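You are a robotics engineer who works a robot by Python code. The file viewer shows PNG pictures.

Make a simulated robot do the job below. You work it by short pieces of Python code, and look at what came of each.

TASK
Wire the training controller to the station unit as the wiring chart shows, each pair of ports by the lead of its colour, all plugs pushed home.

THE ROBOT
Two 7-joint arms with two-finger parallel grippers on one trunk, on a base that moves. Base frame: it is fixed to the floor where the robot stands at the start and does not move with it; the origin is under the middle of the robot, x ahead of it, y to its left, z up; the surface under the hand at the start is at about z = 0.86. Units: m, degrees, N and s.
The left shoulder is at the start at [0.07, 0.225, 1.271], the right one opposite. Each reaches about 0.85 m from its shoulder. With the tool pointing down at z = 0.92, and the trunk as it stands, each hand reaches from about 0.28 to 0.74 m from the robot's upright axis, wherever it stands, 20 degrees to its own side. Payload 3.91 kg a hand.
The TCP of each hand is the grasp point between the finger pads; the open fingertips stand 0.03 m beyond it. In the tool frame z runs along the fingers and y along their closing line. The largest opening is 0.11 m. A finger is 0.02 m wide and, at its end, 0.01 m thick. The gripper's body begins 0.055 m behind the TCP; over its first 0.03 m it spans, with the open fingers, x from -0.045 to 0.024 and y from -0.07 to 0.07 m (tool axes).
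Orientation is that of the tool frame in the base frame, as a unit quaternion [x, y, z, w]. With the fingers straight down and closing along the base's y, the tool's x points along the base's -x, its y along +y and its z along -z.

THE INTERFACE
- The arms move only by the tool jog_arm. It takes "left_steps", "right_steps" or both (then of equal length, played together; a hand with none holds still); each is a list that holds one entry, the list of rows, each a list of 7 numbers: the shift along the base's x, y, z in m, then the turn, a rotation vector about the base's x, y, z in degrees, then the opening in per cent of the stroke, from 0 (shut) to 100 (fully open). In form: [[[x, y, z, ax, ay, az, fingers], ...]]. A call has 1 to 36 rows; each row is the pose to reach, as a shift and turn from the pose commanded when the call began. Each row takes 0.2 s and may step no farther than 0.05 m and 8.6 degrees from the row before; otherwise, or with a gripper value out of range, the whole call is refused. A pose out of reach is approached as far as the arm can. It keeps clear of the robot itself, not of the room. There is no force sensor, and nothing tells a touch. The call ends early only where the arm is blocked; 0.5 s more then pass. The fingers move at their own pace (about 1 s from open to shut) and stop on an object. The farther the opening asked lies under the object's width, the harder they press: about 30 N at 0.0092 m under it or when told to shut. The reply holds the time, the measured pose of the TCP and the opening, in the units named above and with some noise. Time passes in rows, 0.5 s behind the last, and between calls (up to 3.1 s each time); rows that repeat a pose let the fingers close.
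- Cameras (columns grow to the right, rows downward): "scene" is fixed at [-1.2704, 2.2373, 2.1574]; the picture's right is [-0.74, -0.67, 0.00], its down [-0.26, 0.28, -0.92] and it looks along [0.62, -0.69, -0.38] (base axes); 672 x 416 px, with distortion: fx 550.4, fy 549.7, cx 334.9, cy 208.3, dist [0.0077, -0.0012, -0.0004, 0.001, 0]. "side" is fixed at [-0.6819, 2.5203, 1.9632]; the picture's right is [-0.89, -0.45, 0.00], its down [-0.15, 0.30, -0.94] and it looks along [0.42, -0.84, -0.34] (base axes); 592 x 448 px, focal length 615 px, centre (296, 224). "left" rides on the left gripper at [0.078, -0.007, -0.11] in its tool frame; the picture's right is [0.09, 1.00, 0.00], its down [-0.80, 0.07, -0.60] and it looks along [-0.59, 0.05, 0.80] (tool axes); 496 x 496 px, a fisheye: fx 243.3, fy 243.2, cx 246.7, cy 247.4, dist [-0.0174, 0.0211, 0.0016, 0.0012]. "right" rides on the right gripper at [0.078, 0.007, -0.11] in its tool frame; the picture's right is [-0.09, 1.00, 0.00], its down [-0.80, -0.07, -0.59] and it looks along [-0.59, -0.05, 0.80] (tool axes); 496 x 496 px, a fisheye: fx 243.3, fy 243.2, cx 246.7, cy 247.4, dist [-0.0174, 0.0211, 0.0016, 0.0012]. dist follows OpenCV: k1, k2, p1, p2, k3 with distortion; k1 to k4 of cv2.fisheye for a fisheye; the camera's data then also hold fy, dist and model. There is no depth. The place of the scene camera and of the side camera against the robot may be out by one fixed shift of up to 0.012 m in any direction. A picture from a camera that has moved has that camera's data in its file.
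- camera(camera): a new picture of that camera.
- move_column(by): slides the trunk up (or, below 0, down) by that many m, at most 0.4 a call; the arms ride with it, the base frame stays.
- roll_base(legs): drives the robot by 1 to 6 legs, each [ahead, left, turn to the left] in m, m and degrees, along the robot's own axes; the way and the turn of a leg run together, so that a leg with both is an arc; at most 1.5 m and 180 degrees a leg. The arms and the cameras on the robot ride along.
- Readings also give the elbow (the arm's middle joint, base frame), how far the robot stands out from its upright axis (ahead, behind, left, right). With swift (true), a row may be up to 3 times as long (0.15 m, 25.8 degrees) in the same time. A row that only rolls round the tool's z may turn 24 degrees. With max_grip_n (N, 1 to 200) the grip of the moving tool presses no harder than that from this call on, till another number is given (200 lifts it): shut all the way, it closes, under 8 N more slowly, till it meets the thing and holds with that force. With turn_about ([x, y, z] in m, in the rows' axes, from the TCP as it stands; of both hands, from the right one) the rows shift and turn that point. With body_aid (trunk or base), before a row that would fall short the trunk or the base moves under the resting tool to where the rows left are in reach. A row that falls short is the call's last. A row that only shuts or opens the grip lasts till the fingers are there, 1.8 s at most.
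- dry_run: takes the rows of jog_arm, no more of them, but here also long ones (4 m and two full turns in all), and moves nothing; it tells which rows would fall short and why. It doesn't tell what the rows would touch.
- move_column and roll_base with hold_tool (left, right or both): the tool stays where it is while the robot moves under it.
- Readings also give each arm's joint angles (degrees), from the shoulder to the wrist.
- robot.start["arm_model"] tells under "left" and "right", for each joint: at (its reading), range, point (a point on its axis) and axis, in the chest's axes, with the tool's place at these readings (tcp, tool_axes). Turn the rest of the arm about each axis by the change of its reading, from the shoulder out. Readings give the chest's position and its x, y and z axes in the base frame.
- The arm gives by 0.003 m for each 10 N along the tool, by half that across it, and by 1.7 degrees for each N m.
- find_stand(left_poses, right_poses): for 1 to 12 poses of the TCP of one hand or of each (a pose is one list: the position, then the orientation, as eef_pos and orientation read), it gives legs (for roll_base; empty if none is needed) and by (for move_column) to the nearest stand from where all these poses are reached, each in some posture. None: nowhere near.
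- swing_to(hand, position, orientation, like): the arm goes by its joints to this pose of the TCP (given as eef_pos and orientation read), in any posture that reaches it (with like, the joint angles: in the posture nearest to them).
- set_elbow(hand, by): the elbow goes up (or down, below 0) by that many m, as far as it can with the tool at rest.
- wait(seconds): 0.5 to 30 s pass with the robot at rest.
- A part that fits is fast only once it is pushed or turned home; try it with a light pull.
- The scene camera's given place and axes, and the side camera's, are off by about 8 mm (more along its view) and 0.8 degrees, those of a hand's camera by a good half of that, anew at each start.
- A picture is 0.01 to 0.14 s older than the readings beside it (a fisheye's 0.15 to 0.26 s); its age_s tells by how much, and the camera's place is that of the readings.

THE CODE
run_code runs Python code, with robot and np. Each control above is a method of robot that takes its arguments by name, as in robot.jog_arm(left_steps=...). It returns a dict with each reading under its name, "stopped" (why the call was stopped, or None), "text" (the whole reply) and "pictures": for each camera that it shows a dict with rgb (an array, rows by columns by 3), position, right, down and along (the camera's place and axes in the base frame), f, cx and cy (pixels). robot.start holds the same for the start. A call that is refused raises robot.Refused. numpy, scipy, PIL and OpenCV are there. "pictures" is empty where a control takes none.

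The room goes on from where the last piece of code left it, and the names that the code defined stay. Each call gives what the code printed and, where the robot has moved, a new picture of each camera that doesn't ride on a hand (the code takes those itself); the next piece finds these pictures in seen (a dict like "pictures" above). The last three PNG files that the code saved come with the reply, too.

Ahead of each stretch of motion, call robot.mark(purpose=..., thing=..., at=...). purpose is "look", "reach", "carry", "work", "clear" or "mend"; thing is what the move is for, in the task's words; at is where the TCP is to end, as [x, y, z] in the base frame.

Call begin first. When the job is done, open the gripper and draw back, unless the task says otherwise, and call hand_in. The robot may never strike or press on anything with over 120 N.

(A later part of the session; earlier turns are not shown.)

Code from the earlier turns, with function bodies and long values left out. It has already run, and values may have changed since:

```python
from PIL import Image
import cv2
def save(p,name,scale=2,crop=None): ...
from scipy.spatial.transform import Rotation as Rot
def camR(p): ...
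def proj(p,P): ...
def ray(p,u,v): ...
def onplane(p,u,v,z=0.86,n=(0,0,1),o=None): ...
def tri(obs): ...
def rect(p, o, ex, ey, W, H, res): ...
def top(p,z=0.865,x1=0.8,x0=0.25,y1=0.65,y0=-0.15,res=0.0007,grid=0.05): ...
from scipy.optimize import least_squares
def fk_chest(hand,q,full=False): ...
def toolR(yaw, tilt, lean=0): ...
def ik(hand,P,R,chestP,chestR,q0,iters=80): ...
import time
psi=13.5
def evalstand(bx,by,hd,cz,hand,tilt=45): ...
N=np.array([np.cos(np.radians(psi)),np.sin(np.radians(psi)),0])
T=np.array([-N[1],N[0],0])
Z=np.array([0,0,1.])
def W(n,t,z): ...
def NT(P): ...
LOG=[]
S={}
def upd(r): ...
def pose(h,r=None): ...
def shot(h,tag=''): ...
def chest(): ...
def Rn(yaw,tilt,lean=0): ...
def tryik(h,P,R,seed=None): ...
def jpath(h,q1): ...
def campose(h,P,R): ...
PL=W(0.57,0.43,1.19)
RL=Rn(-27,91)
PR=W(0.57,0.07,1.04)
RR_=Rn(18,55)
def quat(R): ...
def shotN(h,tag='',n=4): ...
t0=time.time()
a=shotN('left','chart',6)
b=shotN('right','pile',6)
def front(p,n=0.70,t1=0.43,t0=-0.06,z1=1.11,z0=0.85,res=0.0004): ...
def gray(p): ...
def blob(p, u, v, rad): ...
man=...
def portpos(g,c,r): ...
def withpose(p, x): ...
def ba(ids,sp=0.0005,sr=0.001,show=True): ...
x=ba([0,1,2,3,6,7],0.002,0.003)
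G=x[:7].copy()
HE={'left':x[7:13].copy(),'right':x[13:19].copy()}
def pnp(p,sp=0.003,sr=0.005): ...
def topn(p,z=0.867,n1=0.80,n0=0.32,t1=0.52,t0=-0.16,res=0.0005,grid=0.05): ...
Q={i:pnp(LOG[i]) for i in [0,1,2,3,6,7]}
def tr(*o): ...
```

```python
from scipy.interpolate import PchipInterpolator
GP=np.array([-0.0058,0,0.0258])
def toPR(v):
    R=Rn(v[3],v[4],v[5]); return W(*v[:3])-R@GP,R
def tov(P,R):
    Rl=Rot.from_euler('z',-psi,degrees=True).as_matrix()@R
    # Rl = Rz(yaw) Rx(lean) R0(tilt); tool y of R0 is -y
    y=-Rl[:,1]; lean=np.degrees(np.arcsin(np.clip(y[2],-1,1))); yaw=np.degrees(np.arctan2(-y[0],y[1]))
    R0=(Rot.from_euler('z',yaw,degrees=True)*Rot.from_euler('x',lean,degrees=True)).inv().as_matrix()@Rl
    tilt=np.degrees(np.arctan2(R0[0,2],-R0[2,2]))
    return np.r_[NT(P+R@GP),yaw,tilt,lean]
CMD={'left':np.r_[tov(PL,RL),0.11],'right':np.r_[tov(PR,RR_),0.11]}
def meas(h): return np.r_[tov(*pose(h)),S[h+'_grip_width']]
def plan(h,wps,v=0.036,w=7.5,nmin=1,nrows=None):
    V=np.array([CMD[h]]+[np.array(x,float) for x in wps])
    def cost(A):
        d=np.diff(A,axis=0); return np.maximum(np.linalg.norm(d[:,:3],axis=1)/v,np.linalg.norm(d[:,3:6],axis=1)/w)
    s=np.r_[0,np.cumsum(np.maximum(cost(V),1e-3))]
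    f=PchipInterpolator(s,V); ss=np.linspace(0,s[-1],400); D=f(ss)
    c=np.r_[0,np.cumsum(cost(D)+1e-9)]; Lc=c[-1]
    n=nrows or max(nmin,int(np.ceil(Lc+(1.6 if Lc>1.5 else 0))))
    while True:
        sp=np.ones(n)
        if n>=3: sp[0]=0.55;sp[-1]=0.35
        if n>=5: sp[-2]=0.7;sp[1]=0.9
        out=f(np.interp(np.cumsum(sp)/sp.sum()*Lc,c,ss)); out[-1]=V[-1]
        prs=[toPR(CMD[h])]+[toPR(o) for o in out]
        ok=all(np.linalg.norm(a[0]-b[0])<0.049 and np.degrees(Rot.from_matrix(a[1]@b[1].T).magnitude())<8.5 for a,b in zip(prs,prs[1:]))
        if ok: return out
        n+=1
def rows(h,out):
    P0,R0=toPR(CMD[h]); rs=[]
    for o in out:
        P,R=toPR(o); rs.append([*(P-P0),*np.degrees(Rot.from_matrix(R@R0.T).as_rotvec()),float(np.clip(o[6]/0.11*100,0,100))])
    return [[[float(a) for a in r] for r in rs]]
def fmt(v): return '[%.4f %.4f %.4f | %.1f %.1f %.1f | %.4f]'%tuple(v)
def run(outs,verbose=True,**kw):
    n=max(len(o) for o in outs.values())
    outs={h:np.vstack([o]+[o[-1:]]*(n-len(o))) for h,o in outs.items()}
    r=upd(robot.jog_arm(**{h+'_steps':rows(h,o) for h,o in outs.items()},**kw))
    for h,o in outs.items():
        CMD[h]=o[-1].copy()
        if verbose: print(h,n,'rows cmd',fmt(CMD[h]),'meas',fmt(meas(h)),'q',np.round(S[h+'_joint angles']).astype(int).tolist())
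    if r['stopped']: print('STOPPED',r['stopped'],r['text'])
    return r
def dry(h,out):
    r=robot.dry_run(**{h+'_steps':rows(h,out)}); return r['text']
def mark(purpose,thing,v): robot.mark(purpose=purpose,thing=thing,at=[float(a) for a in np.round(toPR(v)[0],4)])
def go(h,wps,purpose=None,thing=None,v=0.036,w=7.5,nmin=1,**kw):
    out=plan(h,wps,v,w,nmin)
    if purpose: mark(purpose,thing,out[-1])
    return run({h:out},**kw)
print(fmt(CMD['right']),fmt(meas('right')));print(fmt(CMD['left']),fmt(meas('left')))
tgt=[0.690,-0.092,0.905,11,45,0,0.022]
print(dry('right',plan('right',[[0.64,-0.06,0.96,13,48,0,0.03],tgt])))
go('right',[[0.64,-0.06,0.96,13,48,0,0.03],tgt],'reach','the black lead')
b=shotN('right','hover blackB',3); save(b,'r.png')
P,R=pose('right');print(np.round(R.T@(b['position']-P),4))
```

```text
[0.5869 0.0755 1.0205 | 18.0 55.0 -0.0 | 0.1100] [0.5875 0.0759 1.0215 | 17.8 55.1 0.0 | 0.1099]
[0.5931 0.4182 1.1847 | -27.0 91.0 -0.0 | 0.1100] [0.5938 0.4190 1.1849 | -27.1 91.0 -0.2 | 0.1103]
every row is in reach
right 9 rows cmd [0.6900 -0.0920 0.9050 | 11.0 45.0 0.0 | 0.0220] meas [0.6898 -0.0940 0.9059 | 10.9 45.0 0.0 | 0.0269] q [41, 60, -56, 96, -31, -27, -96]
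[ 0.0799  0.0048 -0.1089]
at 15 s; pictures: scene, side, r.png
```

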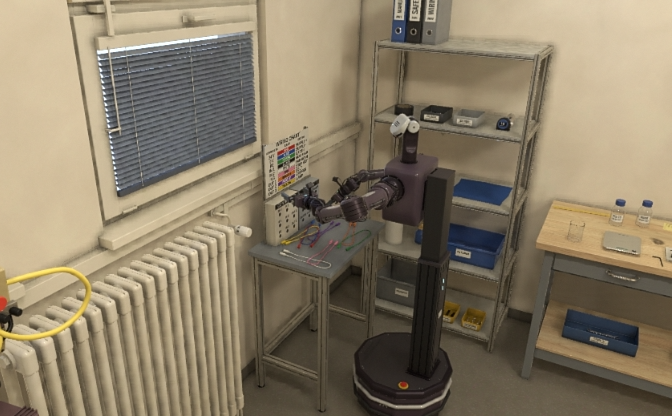

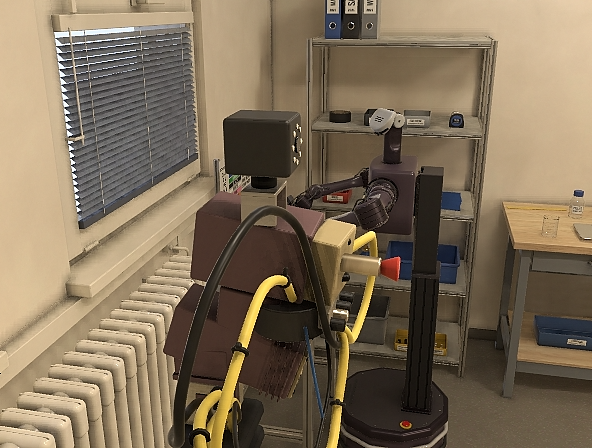

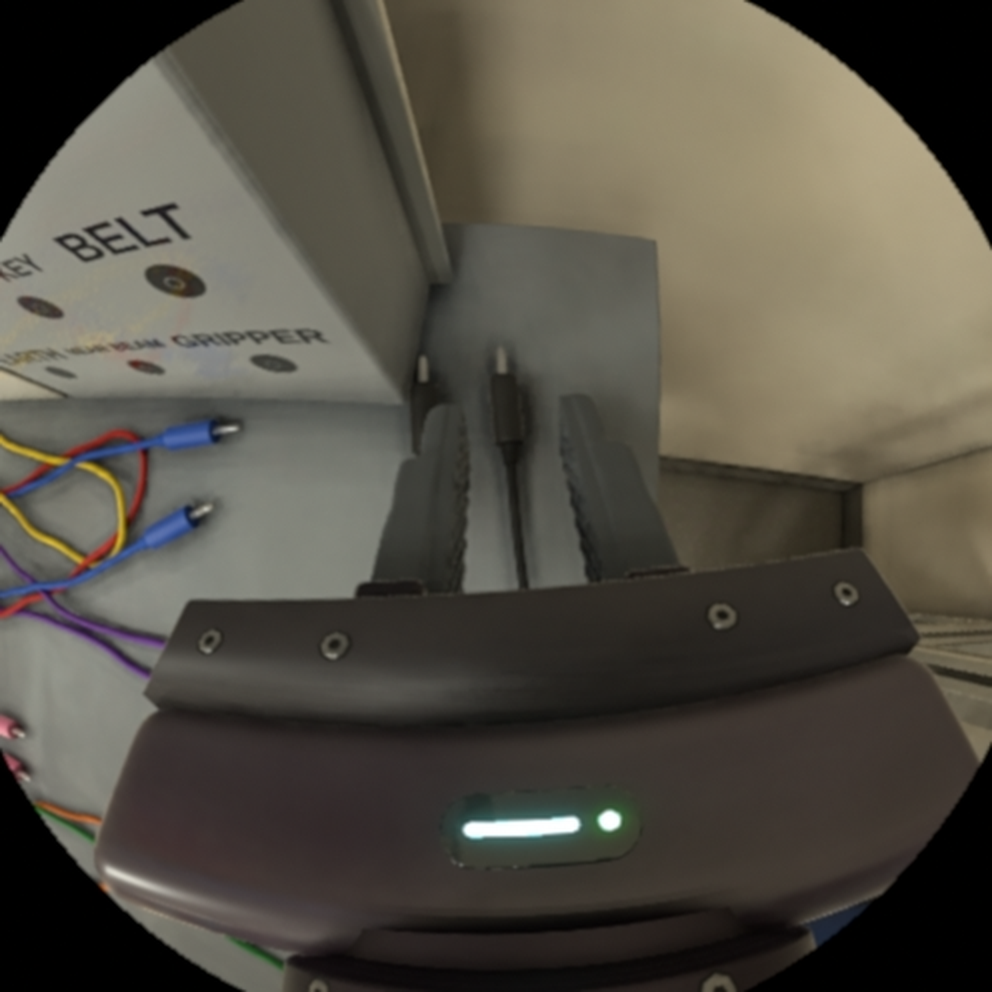

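```python
b2=shotN('right','hover blackB',3)
print(b['position'],b2['position'],b['age_s'],b2['age_s']);print(b['along'],b2['along'])
print(np.abs(b['rgb']-b2['rgb']).mean())
r=robot.camera(camera='right');print(r['taken'],r['text'])
print(seen.keys())
def fkw(h,s):
    cP,cR=np.array(s['chest position']),np.array(s['chest axes']).T;p,r=fk_chest(h,s[h+'_joint angles']);return cR@p+cP,cR@r
for i in (0,1,2,3,6,7,b2['id']):
    p=LOG[i];h=p['hand'];P,R=pose(h,p['S']);Pf,Rf=fkw(h,p['S'])
    print(i,h,'cam-read',np.round(NT(p['position']-P-R@[0.078,0.007*(1 if h=='right' else -1),-0.11])*1000,1),'fk-read',np.round(NT(Pf-P)*1000,1))
im=np.hstack([b['rgb'][150:310,160:350],b2['rgb'][150:310,160:350]]); save({'rgb':im},'r.png',4)
```

```text
[0.6632 0.0509 1.0617] [0.6632 0.0509 1.0617] 0.179 0.179
[ 0.1163  0.111  -0.987 ] [ 0.1163  0.111  -0.987 ]
1.4044556270956179
 taken
dict_keys(['scene', 'side'])
0 left cam-read [ 1.  -0.6  0.2] fk-read [-4.3 -2.   0.7]
1 right cam-read [ 0.2 -0.5 -0.4] fk-read [-4.8 -1.8 -0.2]
2 left cam-read [1.6 0.4 1.1] fk-read [-2.1 -1.9  1.6]
3 right cam-read [ 0.9  0.7 -1.7] fk-read [-3.2 -2.2  0.1]
6 left cam-read [-1.1 -2.4  0.7] fk-read [-4.4 -4.4  2.6]
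7 right cam-read [ 0.8  0.9 -1.7] fk-read [-3.7 -3.7  0.4]
9 right cam-read [1.7 2.5 0.6] fk-read [-1.8 -1.   2.4]
at 15 s; pictures: r.png
```

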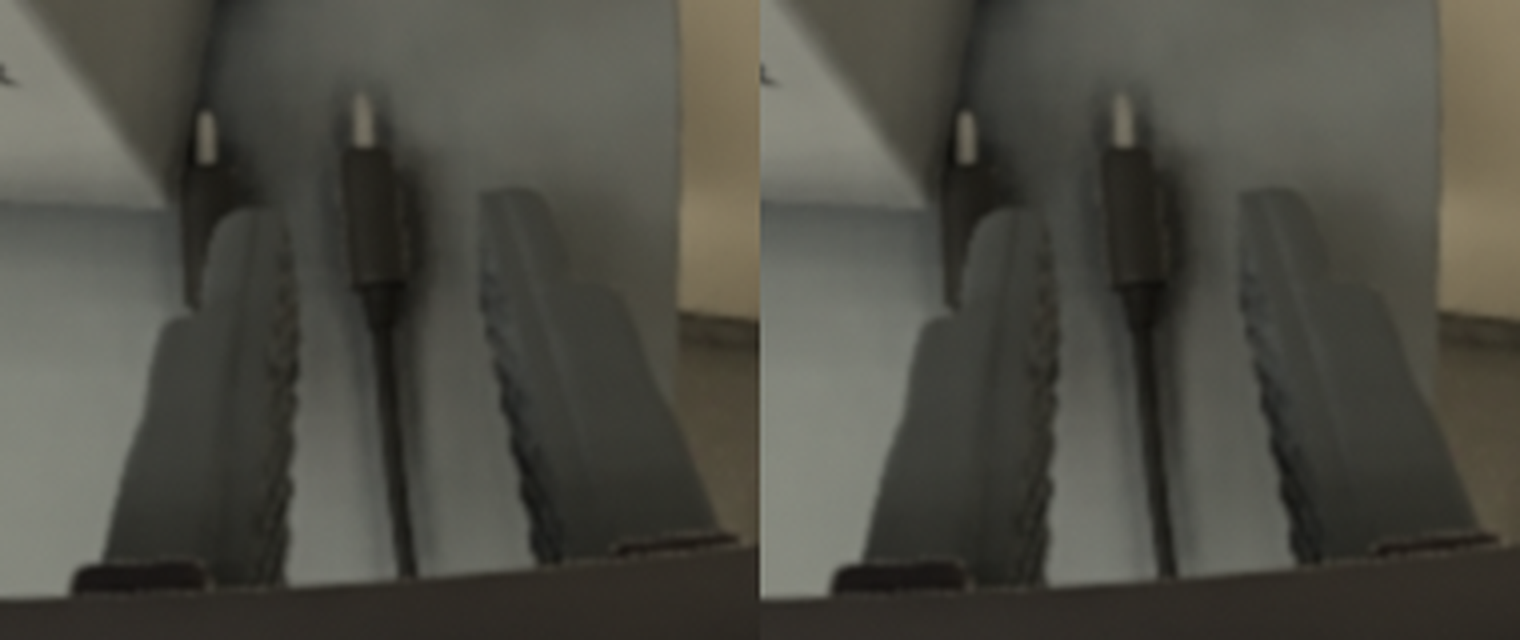

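```python
def detect(p,q=None,maxd=4,ks=None):
    q=q or withpose(p,HE[p['hand']]); obs={}
    for c in range(6):
      for r in range(3):
        if ks and (c,r) not in ks: continue
        X=portpos(G,c,r); uv=proj(q,X)
        if np.hypot(uv[0]-247,uv[1]-247)>262 or min(uv)<12 or max(uv)>484: continue
        a=np.linspace(0,2*np.pi,24,endpoint=False); ring=proj(q,X+0.009*(np.outer(np.cos(a),T)+np.outer(np.sin(a),Z)))
        area=cv2.contourArea(ring.astype(np.float32)); rad=np.linalg.norm(ring-uv,axis=1).max()
        if area<14: continue
        o=blob(p,*uv,rad)
        if o is None or o[3] or not 0.72<o[2]/area<1.25: continue
        M=cv2.moments(ring.astype(np.float32)); off=np.array([M['m10'],M['m01']])/M['m00']-uv
        if np.hypot(o[0]-uv[0],o[1]-uv[1])>maxd: continue
        obs[(c,r)]=np.array(o[:2])-off; p.setdefault('ar',{})[(c,r)]=round(o[2]/area,2)
    p['obs']=obs; return obs
def zoom(p,box,k,pts=(),name=None,gain=1.0):
    x0,y0,x1,y1=box; im=np.clip(np.asarray(p['rgb'],float)[y0:y1,x0:x1]*gain,0,255).astype(np.uint8)
    im=cv2.resize(im,None,fx=k,fy=k,interpolation=cv2.INTER_CUBIC)
    for u,v in pts: cv2.circle(im,(int(round((u-x0+.5)*k)),int(round((v-y0+.5)*k))),2,(0,255,255),-1)
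    if name: Image.fromarray(im).save(name)
    return im
def fingerpts(p,w):
    # tool corners seen by the camera with the fitted mount
    h=p['hand'];c=withpose(campose(h,np.zeros(3),np.eye(3)),HE[h])
    return proj(c,[[x,s*(w/2+o),z] for s in(-1,1) for x,o,z in((0.01,0,0.03),(-0.01,0,0.03),(0.01,0.01,0.03),(0.01,0,0.0),(0.01,0,-0.03))])
print(detect(b2,maxd=8),b2.get('ar'))
q=pnp(b2);print(np.round(q['d']*1000,1),q['rms'])
A=zoom(LOG[7],(90,180,410,310),4,fingerpts(LOG[7],0.11),gain=1.4);B=zoom(LOG[1],(90,180,410,310),4,fingerpts(LOG[7],0.11),gain=1.4);C=zoom(LOG[6],(90,180,410,310),4,fingerpts(LOG[6],0.11),gain=1.4)
Image.fromarray(np.vstack([A,B,C])).save('l.png')
Image.fromarray(topn(q,z=0.869,n1=0.77,n0=0.63,t1=0.08,t0=-0.13,res=0.00015,grid=0.01)).save('r.png')
```

```text
{(4, 0): array([ 72.6553072 , 183.26315997]), (5, 0): array([136.40154666, 181.47377033])} {(4, 0): np.float64(1.09), (5, 0): np.float64(1.04)}
[ 3.8  1.9  3.7 -1.2  2.3 -1. ] 0.00742490060041474
at 15 s; pictures: l.png, r.png
```

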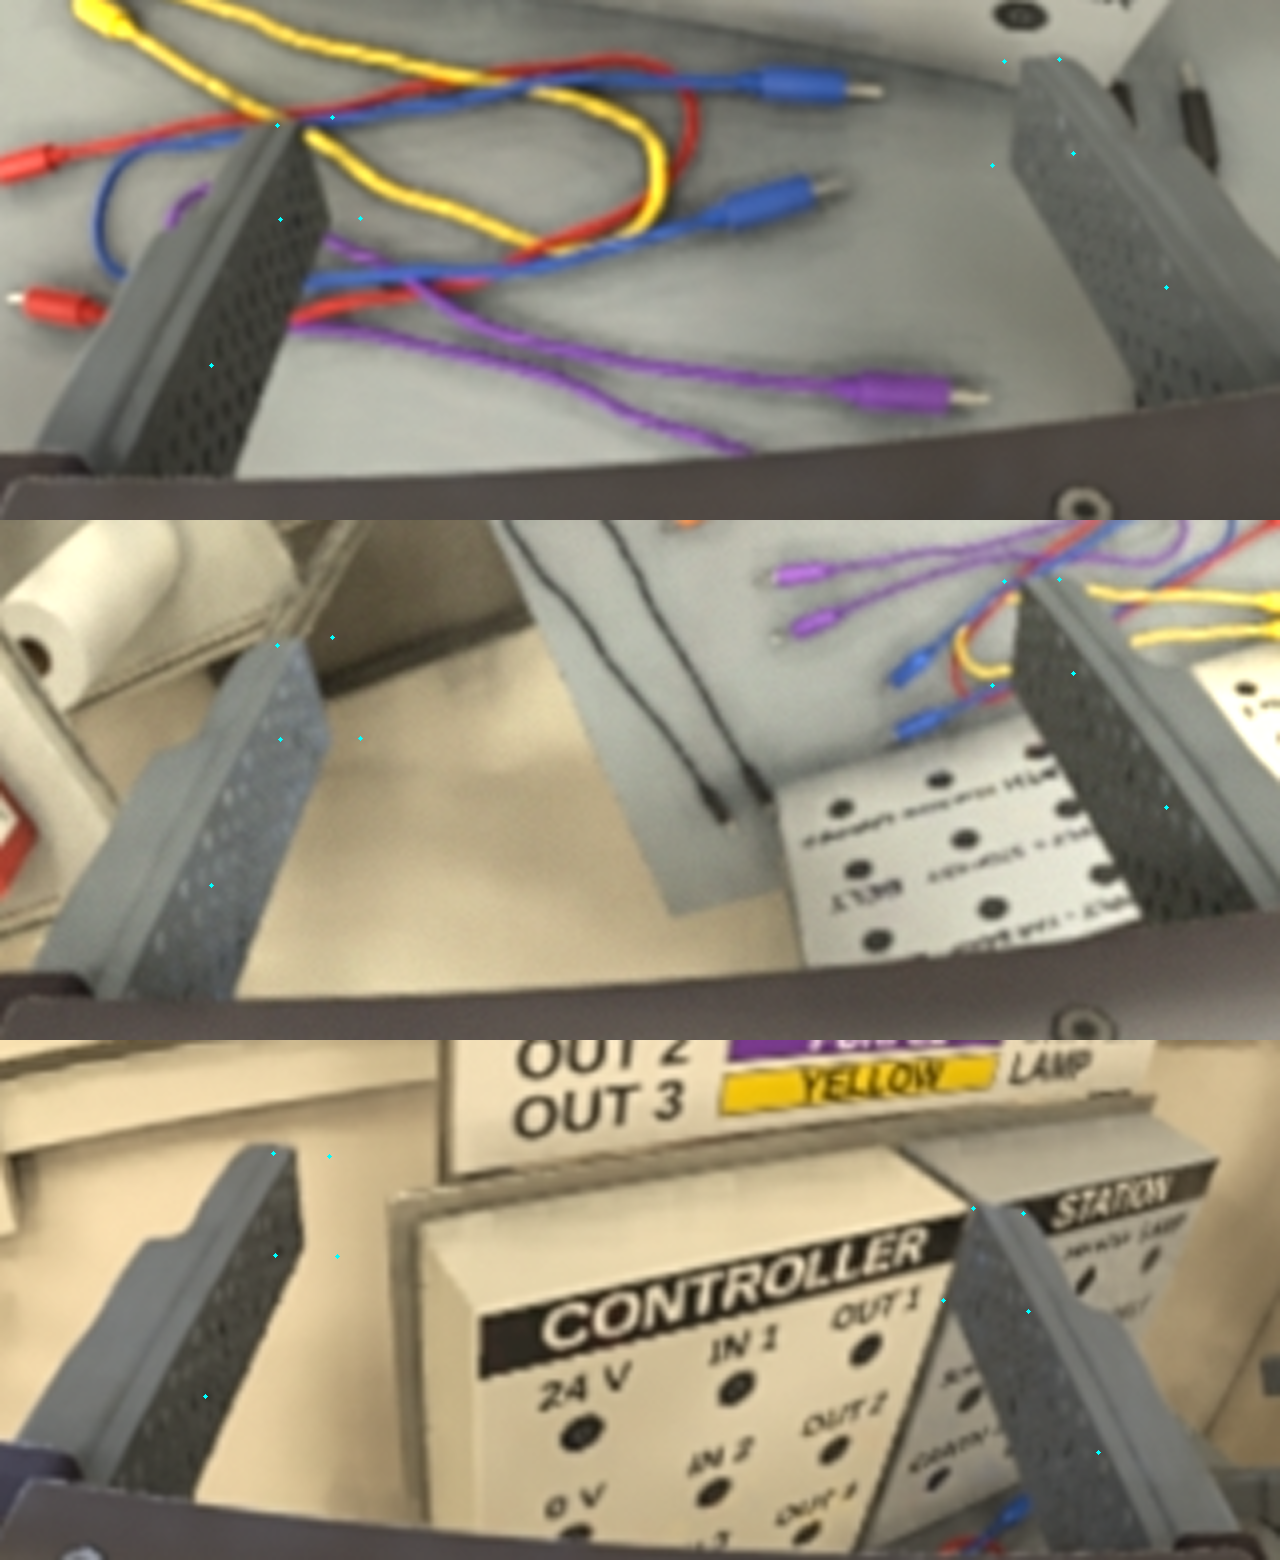

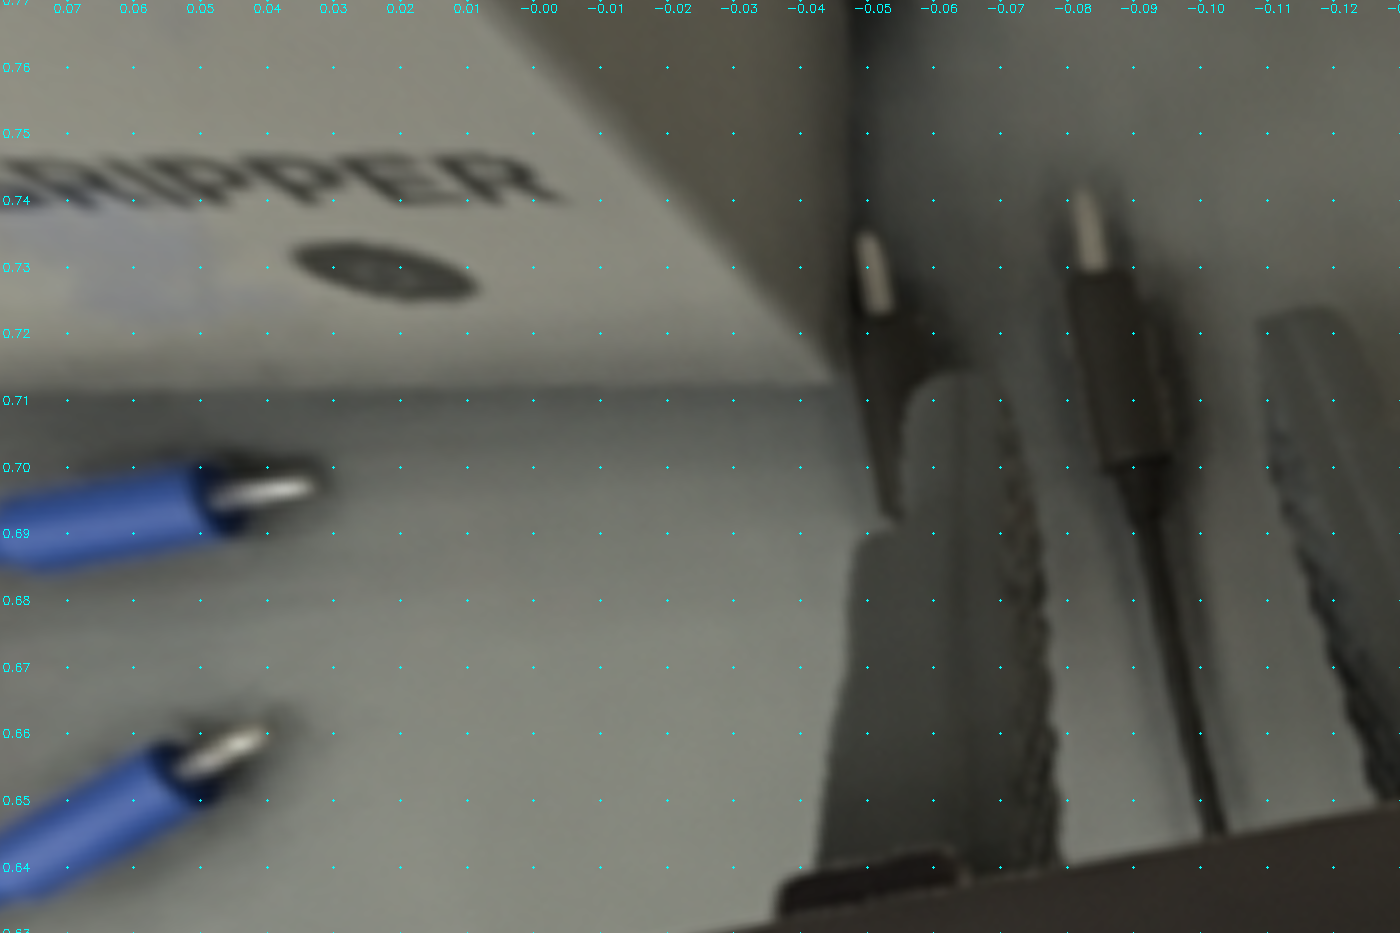

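```python
def ringc(p,u,v,R=9):
    g=gray(p).astype(np.float32);k=6
    for _ in range(3):
        xs=np.arange(-R*k,R*k+1)/k;X,Y=np.meshgrid(u+xs,v+xs);w=cv2.remap(g,X.astype(np.float32),Y.astype(np.float32),cv2.INTER_CUBIC)
        c=np.hypot(X-u,Y-v); lo=w[c<1.2].mean();hi=np.percentile(w[(c>3)&(c<5)],40)
        m=((w<(lo+hi)/2)&(c<4)).astype(np.uint8); u,v=X[m>0].mean(),Y[m>0].mean()
    return np.array([u,v])
SCR={}
for h,ids,pts in(('left',(0,2,6),[(219,623),(345,642),(680,657),(784,652)]),('right',(1,3,7,9),[(210,640),(335,645),(722,616),(846,593)])):
    a=np.array([[ringc(LOG[i],u/2-.25,v/2-.25) for u,v in pts] for i in ids]);SCR[h]=a.mean(0);print(h,np.round(a.mean(0),2).tolist(),a.std(0).max())
# inner fingertip corners (top, bottom) at full opening, left and right in the picture
z4=lambda u,v,oy:(90+u/4-.5,180+(v-oy)/4-.5)
FT={'right':np.array([z4(302,637,520),z4(331,738,520),z4(1021,60,0),z4(1010,160,0)]),'left':np.array([z4(295,1148,1040),z4(303,1250,1040),z4(975,1204,1040),z4(946,1300,1040)])}
p=b2;q=pnp(p)
for k,(u,v) in {(5,1):(175,281),(4,1):(40,307),(3,0):(62,372)}.items():
    o=blob(p,u/2-.25,v/2-.25,{(5,1):16,(4,1):12,(3,0):8}[k]);print(k,o,proj(q,portpos(G,*k)))
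    if o and not o[3]: p['obs'][k]=np.array(o[:2])
EX=np.array([0.024,-0.055,0.03,0.055,0.002,0.0])
def ba2(ids,src='cam',sp=0.001,sr=0.0015,show=True,loose=()):
    base={}
    for i in ids:
        p=LOG[i]
        base[i]=p if src=='cam' else campose(p['hand'],*pose(p['hand'],p['S']))
    c0={h:campose(h,np.zeros(3),np.eye(3)) for h in HE}
    def res(x):
        g=x[:7];he={'left':x[7:13],'right':x[13:19]};e=x[19:25];out=[]
        for j,i in enumerate(ids):
            p=LOG[i];d=x[25+6*j:31+6*j];q=withpose(base[i],he[p['hand']]+d)
            ks=list(p['obs']); out.append(((proj(q,[portpos(g,*k) for k in ks])-[p['obs'][k] for k in ks])/0.2).ravel())
        for h in he:
            c=withpose(c0[h],he[h])
            out.append(((proj(c,[[e[0],y,e[1]] for y in(-e[3],-e[2],e[2],e[3])])-SCR[h])/0.3).ravel())
            out.append(((proj(c,[[xx,s*(0.055+e[4]),0.03+e[5]] for s in(-1,1) for xx in(0.01,-0.01)])-FT[h])/0.7).ravel())
        for j,i in enumerate(ids):
            d=x[25+6*j:31+6*j];f=6 if i in loose else 1;out.append(np.r_[d[:3]/sp,d[3:]/sr]/f)
        for h in he: out.append(np.r_[he[h][:3]/0.004,he[h][3:]/0.008])
        out.append([e[4]/0.003,e[5]/0.001,(e[0]-0.024)/0.005,(e[1]+0.06)/0.01])
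        return np.concatenate(out)
    s=least_squares(res,np.r_[G,HE['left'],HE['right'],EX,np.zeros(6*len(ids))],loss='soft_l1',f_scale=2,x_scale=0.001)
    sd=np.sqrt(np.diag(np.linalg.inv(s.jac.T@s.jac)));x=s.x
    if show:
        print(src,'cost %.1f'%s.cost)
        for nm,a,b in(('G',0,7),('L',7,13),('R',13,19),('E',19,25)): print(nm,np.round(x[a:b],4),np.round(sd[a:b]*1000,1))
        k=0
        for j,i in enumerate(ids):
            n=2*len(LOG[i]['obs']);print(i,n//2,'rms %.2f'%(0.2*np.sqrt(np.mean(s.fun[k:k+n]**2))),np.round(x[25+6*j:31+6*j]*1000,1));k+=n
        print(np.round(s.fun[k:k+32],1))
    return x
xa=ba2([0,1,2,3,6,7,9],'cam',loose=(0,1,2,3));xb=ba2([0,1,2,3,6,7,9],'read',loose=(0,1,2,3))
```

```text
left [[109.37, 311.47], [172.26, 320.81], [339.78, 328.27], [391.6, 325.49]] 0.10994497318534661
right [[104.19, 319.72], [166.81, 321.76], [360.74, 307.11], [422.94, 295.78]] 0.10585772522852618
(5, 1) (np.float64(87.22115208911342), np.float64(140.07110659016712), np.float64(353.5), np.False_) [ 87.05580983 140.62119497]
(4, 1) (np.float64(19.80110483551328), np.float64(153.2783767906687), np.float64(157.6875), np.False_) [ 19.84737286 153.62821722]
(3, 0) (np.float64(29.949932982587995), np.float64(185.89323468620816), np.float64(55.4375), np.False_) [ 30.11247401 186.03715129]
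cam cost 26.5
G [0.711  0.1801 0.9094 0.068  0.0599 0.0256 0.0134] [1.1 0.8 1.4 0.2 0.2 0.2 1.5]
L [-0.001  -0.0049 -0.0021 -0.0009 -0.0012 -0.0022] [0.4 0.6 1.7 2.6 2.2 1.3]
R [-0.0066  0.0002  0.0073 -0.0097  0.0018  0.0086] [0.1 0.6 1.6 1.7 1.2 1.1]
E [ 0.0259 -0.0689  0.0249  0.0454  0.0026 -0.0002] [1.8 1.7 0.9 1.7 0.7 0.9]
0 6 rms 0.03 [ 0.3  0.  -0.  -4.4  2.9 -4. ]
1 12 rms 0.03 [ 1.  -0.1  2.1 -3.   2.6  0.3]
2 9 rms 0.04 [-10.6  -1.9   1.5  -6.1  -0.9   5.1]
3 15 rms 0.06 [-8.  -0.9 -1.  -2.3 -1.   3.8]
6 7 rms 0.10 [-1.4 -0.5  1.  -0.6 -1.9  0.7]
7 18 rms 0.08 [-0.6  0.  -1.   0.2 -1.3 -0.1]
9 5 rms 0.08 [ 0.5  1.3  0.4  0.2  0.7 -0.7]
[ 0.6  0.2 -0.6  0.5 -0.8  0.2  0.7 -0.5  0.1 -0.2  0.9 -0.4  1.  -0.5
  0.6 -0.9 -0.4 -0.3  0.1 -0.3  0.3  0.2 -0.4 -0.   0.3  0.1  0.8  0.7
  0.5 -0.7 -0.1  1.9]
read cost 21.8
G [0.7115 0.1801 0.9085 0.0685 0.0603 0.0258 0.013 ] [1.  0.7 1.4 0.2 0.2 0.2 1.4]
L [-0.0015 -0.0055 -0.0024 -0.0039  0.0021 -0.0035] [0.4 0.6 1.7 2.5 2.  1.3]
R [-0.0066 -0.0003  0.0072 -0.0129  0.0019  0.009 ] [0.1 0.6 1.6 1.7 1.2 1. ]
E [ 0.0252 -0.0681  0.0255  0.0465  0.0027 -0.    ] [1.7 1.7 0.9 1.6 0.7 0.9]
0 6 rms 0.02 [ 1.1  0.9 -1.5 -4.2  1.5 -1.8]
1 12 rms 0.03 [-1.3  0.2  0.2  0.1  2.4  0.4]
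2 9 rms 0.04 [-6.9  0.6 -0.  -7.6 -4.5  5.7]
3 15 rms 0.06 [-7.  -0.8 -1.9 -3.9  0.6  4.8]
6 7 rms 0.09 [-0.4 -0.6  0.2 -0.4 -0.6  0.5]
7 18 rms 0.08 [-0.4  0.7  0.2 -0.7 -0.7  0.4]
9 5 rms 0.10 [ 0.1 -0.1  0.   0.9  0.2 -0.8]
[ 0.2  0.1 -0.3  0.5 -0.5  0.1  0.3 -0.6 -0.  -0.1  0.7 -0.5  0.7 -0.1
  0.3 -0.7 -0.3 -0.1  0.  -0.2  0.3  0.2 -0.4 -0.1  0.2  0.1  0.8  0.5
  0.6 -0.9 -0.1  1.7]
at 15 s; pictures: none, as the robot has not moved
```

```python
def setcal(x):
    global G,EX
    G=x[:7].copy();HE['left']=x[7:13].copy();HE['right']=x[13:19].copy();EX=x[19:25].copy()
setcal(xb)
def rd(p):
    # picture with the camera's place taken from the arm readings and the fitted mount
    c=campose(p['hand'],*pose(p['hand'],p['S'])); q=dict(p)
    for k in('position','right','down','along'): q[k]=c[k]
    return q
def cal(p): return withpose(rd(p),HE[p['hand']])
def pnp(p,sp=0.001,sr=0.002):
    ks=list(p.get('obs',{}));b=rd(p);he=HE[p['hand']]
    if not ks: q=withpose(b,he);q['d']=np.zeros(6);q['rms']=0;return q
    X=np.array([portpos(G,*k) for k in ks]);U=np.array([p['obs'][k] for k in ks])
    f=lambda d:np.r_[((proj(withpose(b,he+d),X)-U)/0.15).ravel(),d[:3]/sp,d[3:]/sr]
    s=least_squares(f,np.zeros(6),loss='soft_l1',f_scale=2,x_scale=0.001); q=withpose(b,he+s.x); q['d']=s.x;q['rms']=0.15*np.sqrt(np.mean(s.fun[:-6]**2)); return q
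Q={i:pnp(LOG[i],*( (0.006,0.01) if i<4 else ())) for i in [0,1,2,3,6,7,9]}
print('blueA tip',tr((7,621,405),(9,240,429)))
print('blueB tip',tr((7,601,453),(9,212,508)))
print('blackB tip',tr((7,774,392),(9,501,347)))
print('redA',tr((0,470,417),(2,203,434),(3,604,386),(7,191,442),(1,826,355)))
print('redB',tr((0,414,379),(2,163,396),(3,567,349),(7,208,513),(1,795,327)))
PN=np.cos(G[6])*N+np.sin(G[6])*T
def frontp(q,t1,t0,z1,z0,res,off=0):
    o=portpos(G,0,0); PT=np.cross(Z,PN); o=o+PT*(t1-NT(o)[1])+Z*(z1-o[2])-off*PN
    im=rect(q,o,-PT,-Z,int((t1-t0)/res),int((z1-z0)/res),res)
    for z in np.arange(np.ceil(z0/0.01)*0.01,z1,0.01):
        v=int(round((z1-z)/res));cv2.putText(im,'%.2f'%z,(2,v+4),0,0.4,(0,255,255),1)
        for t in np.arange(np.ceil(t0/0.01)*0.01,t1,0.01): cv2.circle(im,(int(round((t1-t)/res)),v),1,(0,255,255),-1)
    return im
Image.fromarray(np.vstack([frontp(Q[i],0.28,-0.06,0.93,0.84,0.00025) for i in(7,9)])).save('l.png')
Image.fromarray(topn(Q[9],z=0.867,n1=0.77,n0=0.63,t1=0.08,t0=-0.13,res=0.00015,grid=0.01)).save('r.png')
```

```text
blueA tip (array([0.6978, 0.0329, 0.8686]), np.float64(0.3))
blueB tip (array([0.6598, 0.0408, 0.8681]), np.float64(0.2))
blackB tip (array([ 0.741 , -0.0823,  0.8705]), np.float64(0.5))
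redA (array([0.6035, 0.3538, 0.8711]), np.float64(0.6))
redB (array([0.5544, 0.3077, 0.8696]), np.float64(0.8))
at 15 s; pictures: l.png, r.png
```

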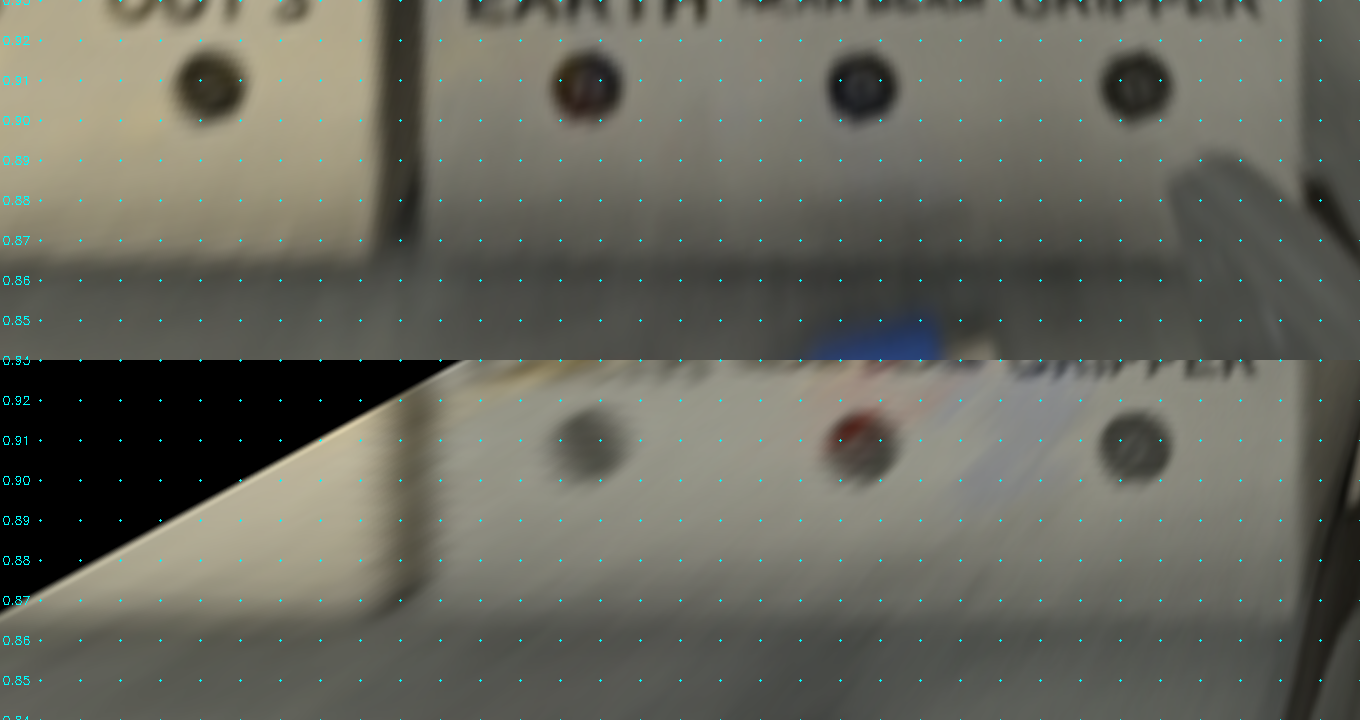

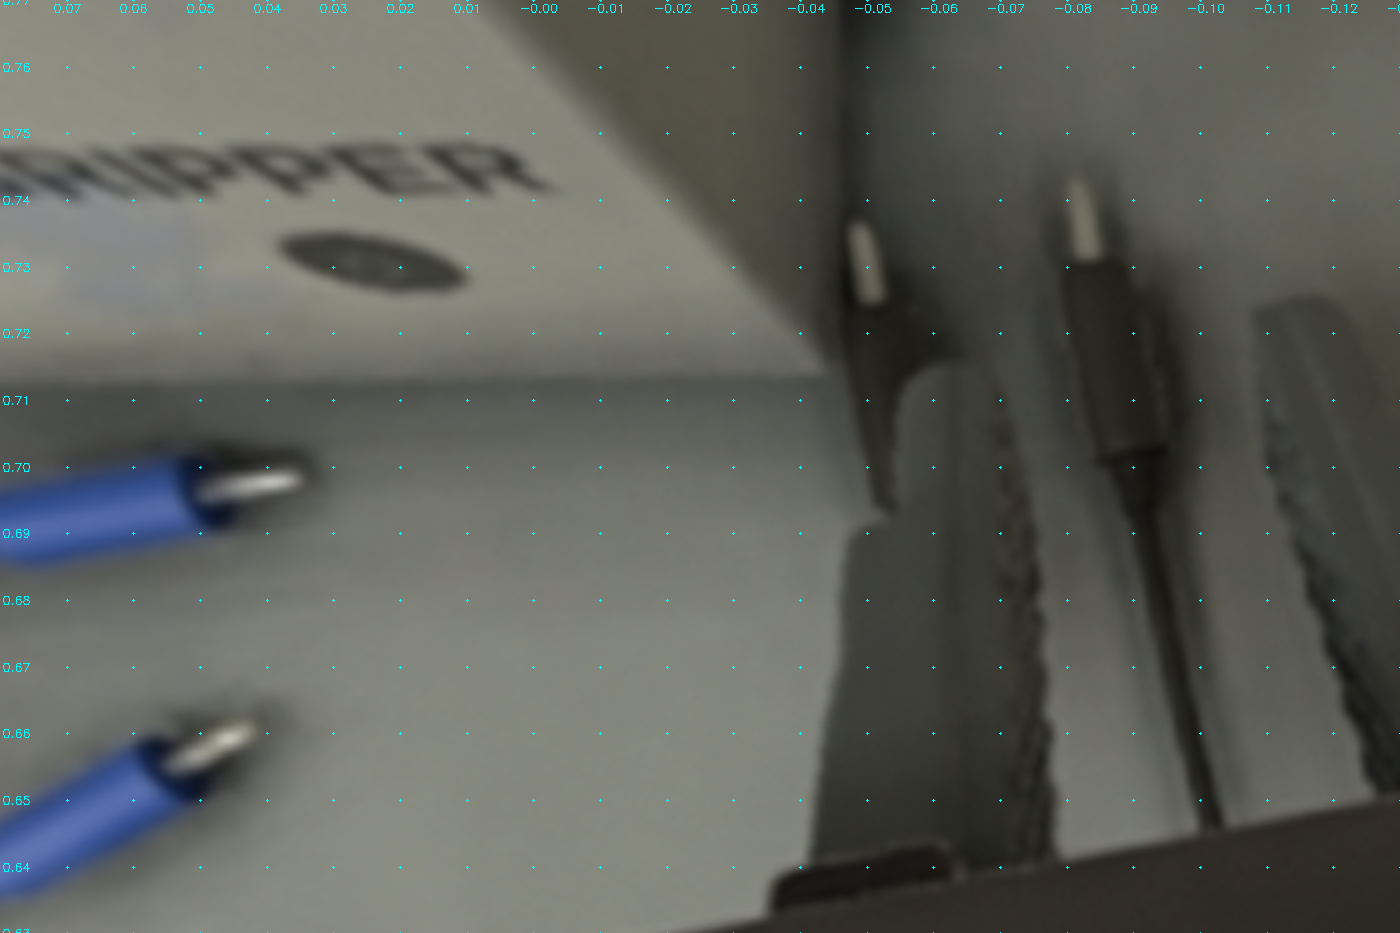

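```python
go('right',[[0.709,-0.088,0.882,10,45,0,0.019],[0.7123,-0.0872,0.8690,10,45,0,0.019]],'reach','the black lead',v=0.015,nmin=4)
b=shotN('right','at blackB',3);detect(b,maxd=5);q=pnp(b);print(b['obs'].keys(),np.round(q['d']*1000,1),q['rms'])
zoom(b,(190,140,330,280),7,name='r.png',gain=1.8)
print(S['right_eef_pos'],S['right_orientation'])
```

```text
right 5 rows cmd [0.7123 -0.0872 0.8690 | 10.0 45.0 0.0 | 0.0190] meas [0.7122 -0.0872 0.8672 | 10.0 44.9 -0.1 | 0.0195] q [41, 54, -59, 87, -27, -26, -101]
dict_keys([(4, 0), (5, 0), (5, 1)]) [ 1.6  0.1 -3.6 -0.4 -2.7 -1.3] 0.09142680015459369
[0.6999, 0.0759, 0.8896] [0.905, 0.189, 0.374, -0.077]
at 17 s; pictures: scene, side, r.png
```

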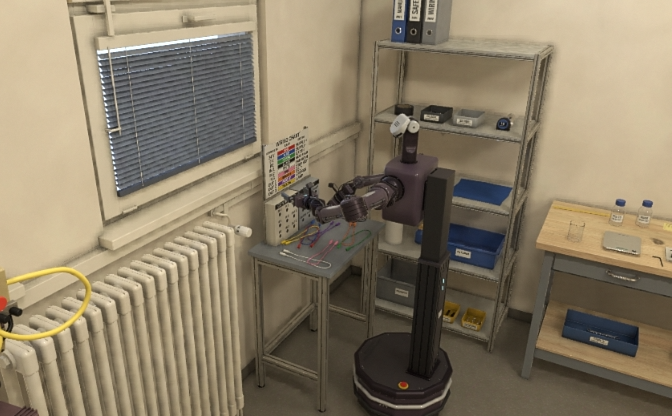

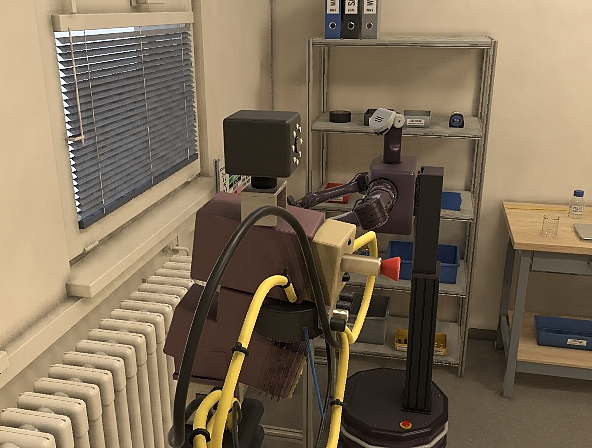

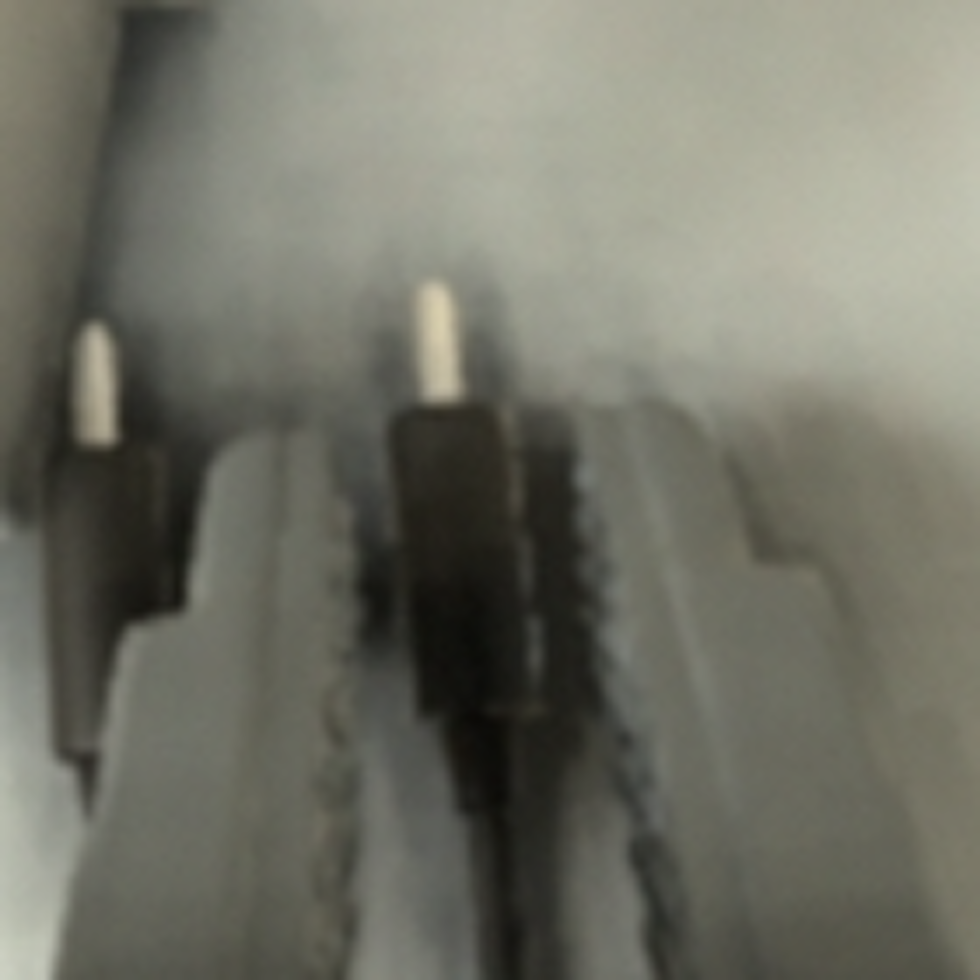

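```python
def camv(q):
    # grasp-point pose that a (corrected) camera implies
    h=q['hand'];c=withpose(campose(h,np.zeros(3),np.eye(3)),HE[h]); R=camR(q).T@camR(c); return np.r_[tov(q['position']-R@c['position'],R),0]
def rep(p,**kw):
    detect(p,**kw);q=pnp(p,0.004,0.004);print('  read',fmt(np.r_[tov(*pose(p['hand'],p['S'])),0]),'\n  cam ',fmt(camv(withpose(p,HE[p['hand']]))),'\n  pnp ',fmt(camv(q)),list(p['obs']),'%.2f'%q['rms']);return q
rep(b)
r=upd(robot.wait(seconds=1.0));print(r['text'])
c=shotN('right','at blackB',3);rep(c)
Image.fromarray(np.hstack([zoom(b,(200,160,310,270),6,gain=1.8),zoom(c,(200,160,310,270),6,gain=1.8)])).save('r.png')
```

```text
read [0.7122 -0.0872 0.8672 | 10.0 44.9 -0.1 | 0.0000] 
  cam  [0.7117 -0.0865 0.8680 | 10.2 44.6 -0.1 | 0.0000] 
  pnp  [0.7117 -0.0888 0.8707 | 10.2 44.9 0.1 | 0.0000] [(4, 0), (5, 0), (5, 1)] 0.03
time_s: 17.6
left_eef_pos: [0.4546, 0.5519, 1.1903]
left_orientation: [0.697, -0.083, 0.707, 0.086]
left_grip_width: 0.1103
left_joint angles: [21.3, 100.2, -48.3, 133.9, 28.9, -7.8, -101.0]
left_elbow: [-0.0397, 0.7195, 1.3111]
right_eef_pos: [0.6999, 0.0758, 0.89]
right_orientation: [0.905, 0.189, 0.374, -0.077]
right_grip_width: 0.0195
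right_joint angles: [41.4, 54.1, -58.9, 87.4, -26.8, -26.4, -100.8]
right_elbow: [0.3197, -0.2018, 1.1328]
trunk travel left (down, up): [-0.766, 0.174]
robot x, y, heading: [0.0156, 0.1951, 13.4]
stands out: [0.668, 0.265, 0.595, 0.534]
chest position: [0.0197, 0.1976, 1.2716]
chest axes: [[0.9722, 0.234, -0.0033], [-0.234, 0.9722, -0.0002], [0.0031, 0.001, 1.0]]
  read [0.7121 -0.0873 0.8676 | 10.0 44.9 -0.1 | 0.0000] 
  cam  [0.7117 -0.0866 0.8684 | 10.1 44.7 -0.1 | 0.0000] 
  pnp  [0.7124 -0.0885 0.8687 | 10.2 45.0 0.1 | 0.0000] [(4, 0), (5, 0), (5, 1)] 0.03
at 18 s; pictures: scene, side, r.png
```

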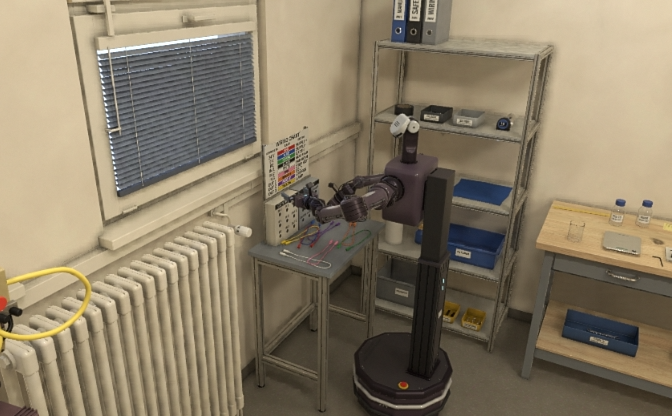

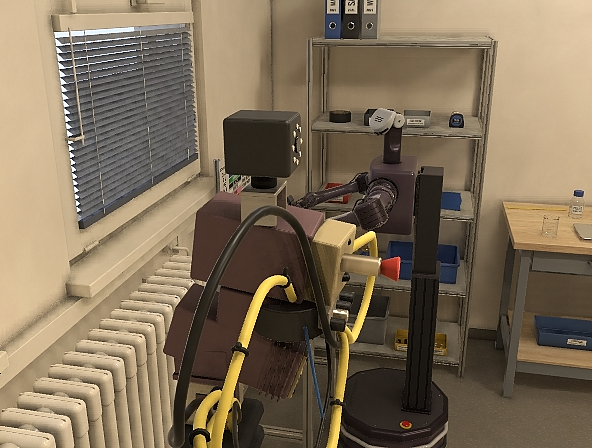

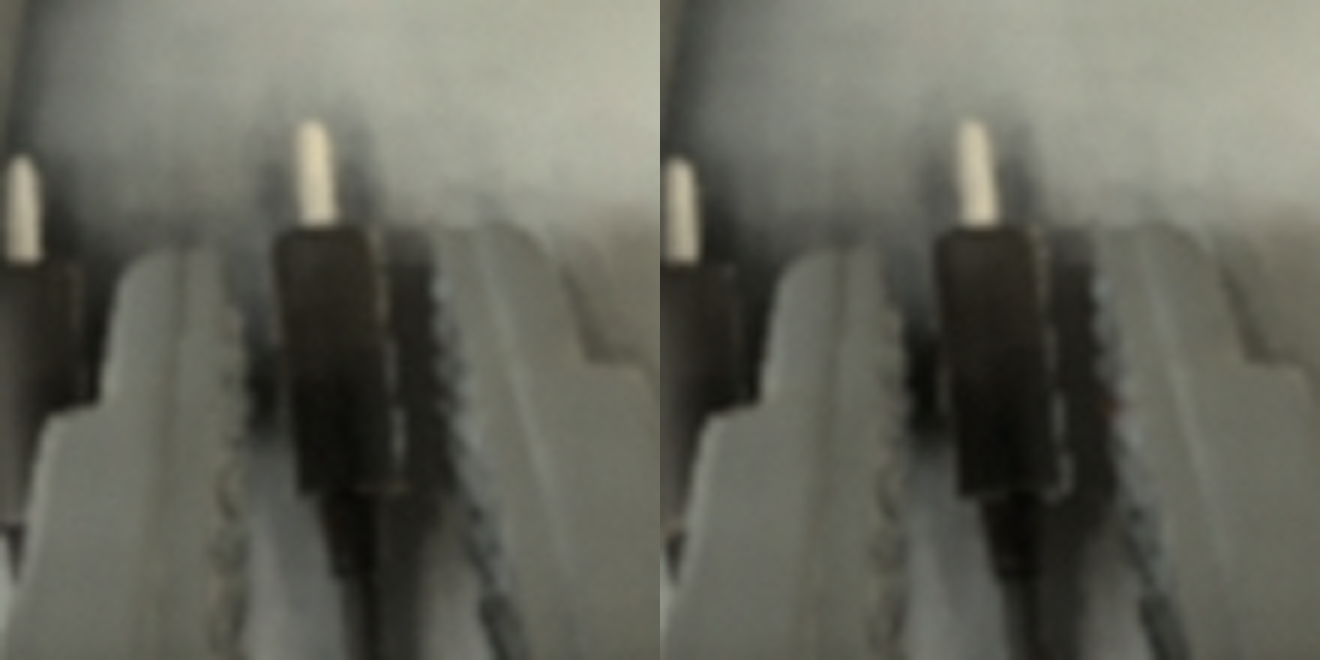

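```python
def hold(h,out,k=2): return np.vstack([out]+[out[-1:]]*k)
v=CMD['right'].copy();v[2]-=0.0025;v[0]-=0.0005
mark('reach','the black lead',v)
run({'right':hold('right',np.array([v]),2)})
c=shotN('right','at blackB',3);q=rep(c)
```

```text
right 3 rows cmd [0.7118 -0.0872 0.8665 | 10.0 45.0 0.0 | 0.0190] meas [0.7119 -0.0883 0.8669 | 10.0 44.9 -0.1 | 0.0195] q [41, 54, -59, 87, -26, -26, -101]
  read [0.7119 -0.0883 0.8669 | 10.0 44.9 -0.1 | 0.0000] 
  cam  [0.7121 -0.0878 0.8666 | 10.2 44.7 0.0 | 0.0000] 
  pnp  [0.7112 -0.0902 0.8680 | 10.1 44.9 -0.1 | 0.0000] [(4, 0), (5, 0)] 0.01
at 18 s; pictures: scene, side
```

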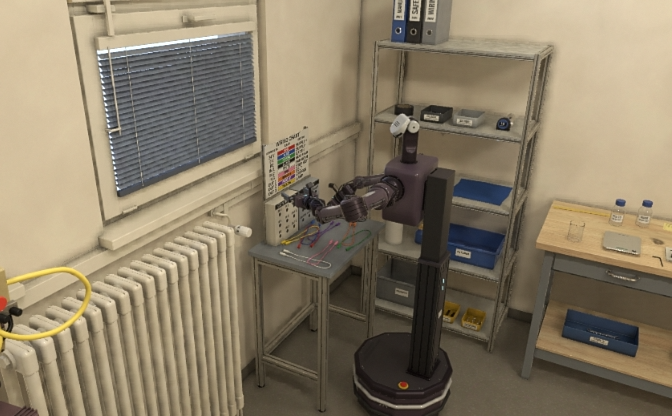

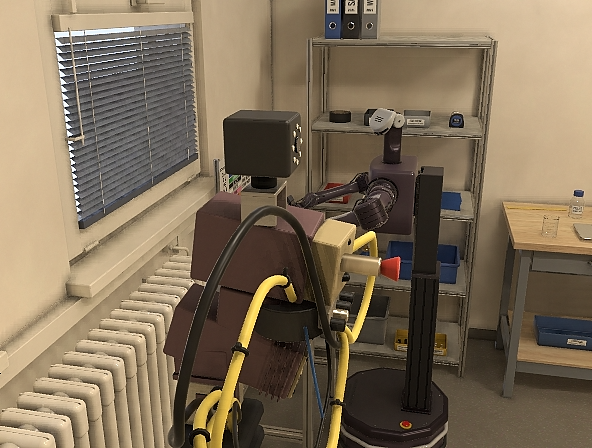

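```python
v=CMD['right'].copy();v[6]=0
mark('reach','the black lead',v)
run({'right':np.array([v])})
c=shotN('right','grip blackB',3);q=rep(c)
zoom(c,(190,140,330,280),7,name='r.png',gain=1.8);0
```

```text
right 1 rows cmd [0.7118 -0.0872 0.8665 | 10.0 45.0 0.0 | 0.0000] meas [0.7116 -0.0882 0.8660 | 10.3 44.8 -0.1 | 0.0104] q [41, 54, -59, 87, -26, -26, -101]
  read [0.7116 -0.0882 0.8660 | 10.3 44.8 -0.1 | 0.0000] 
  cam  [0.7117 -0.0873 0.8661 | 10.2 44.5 0.0 | 0.0000] 
  pnp  [0.7116 -0.0898 0.8666 | 10.2 44.8 -0.0 | 0.0000] [(4, 0), (5, 0)] 0.02
at 19 s; pictures: scene, side, r.png
```

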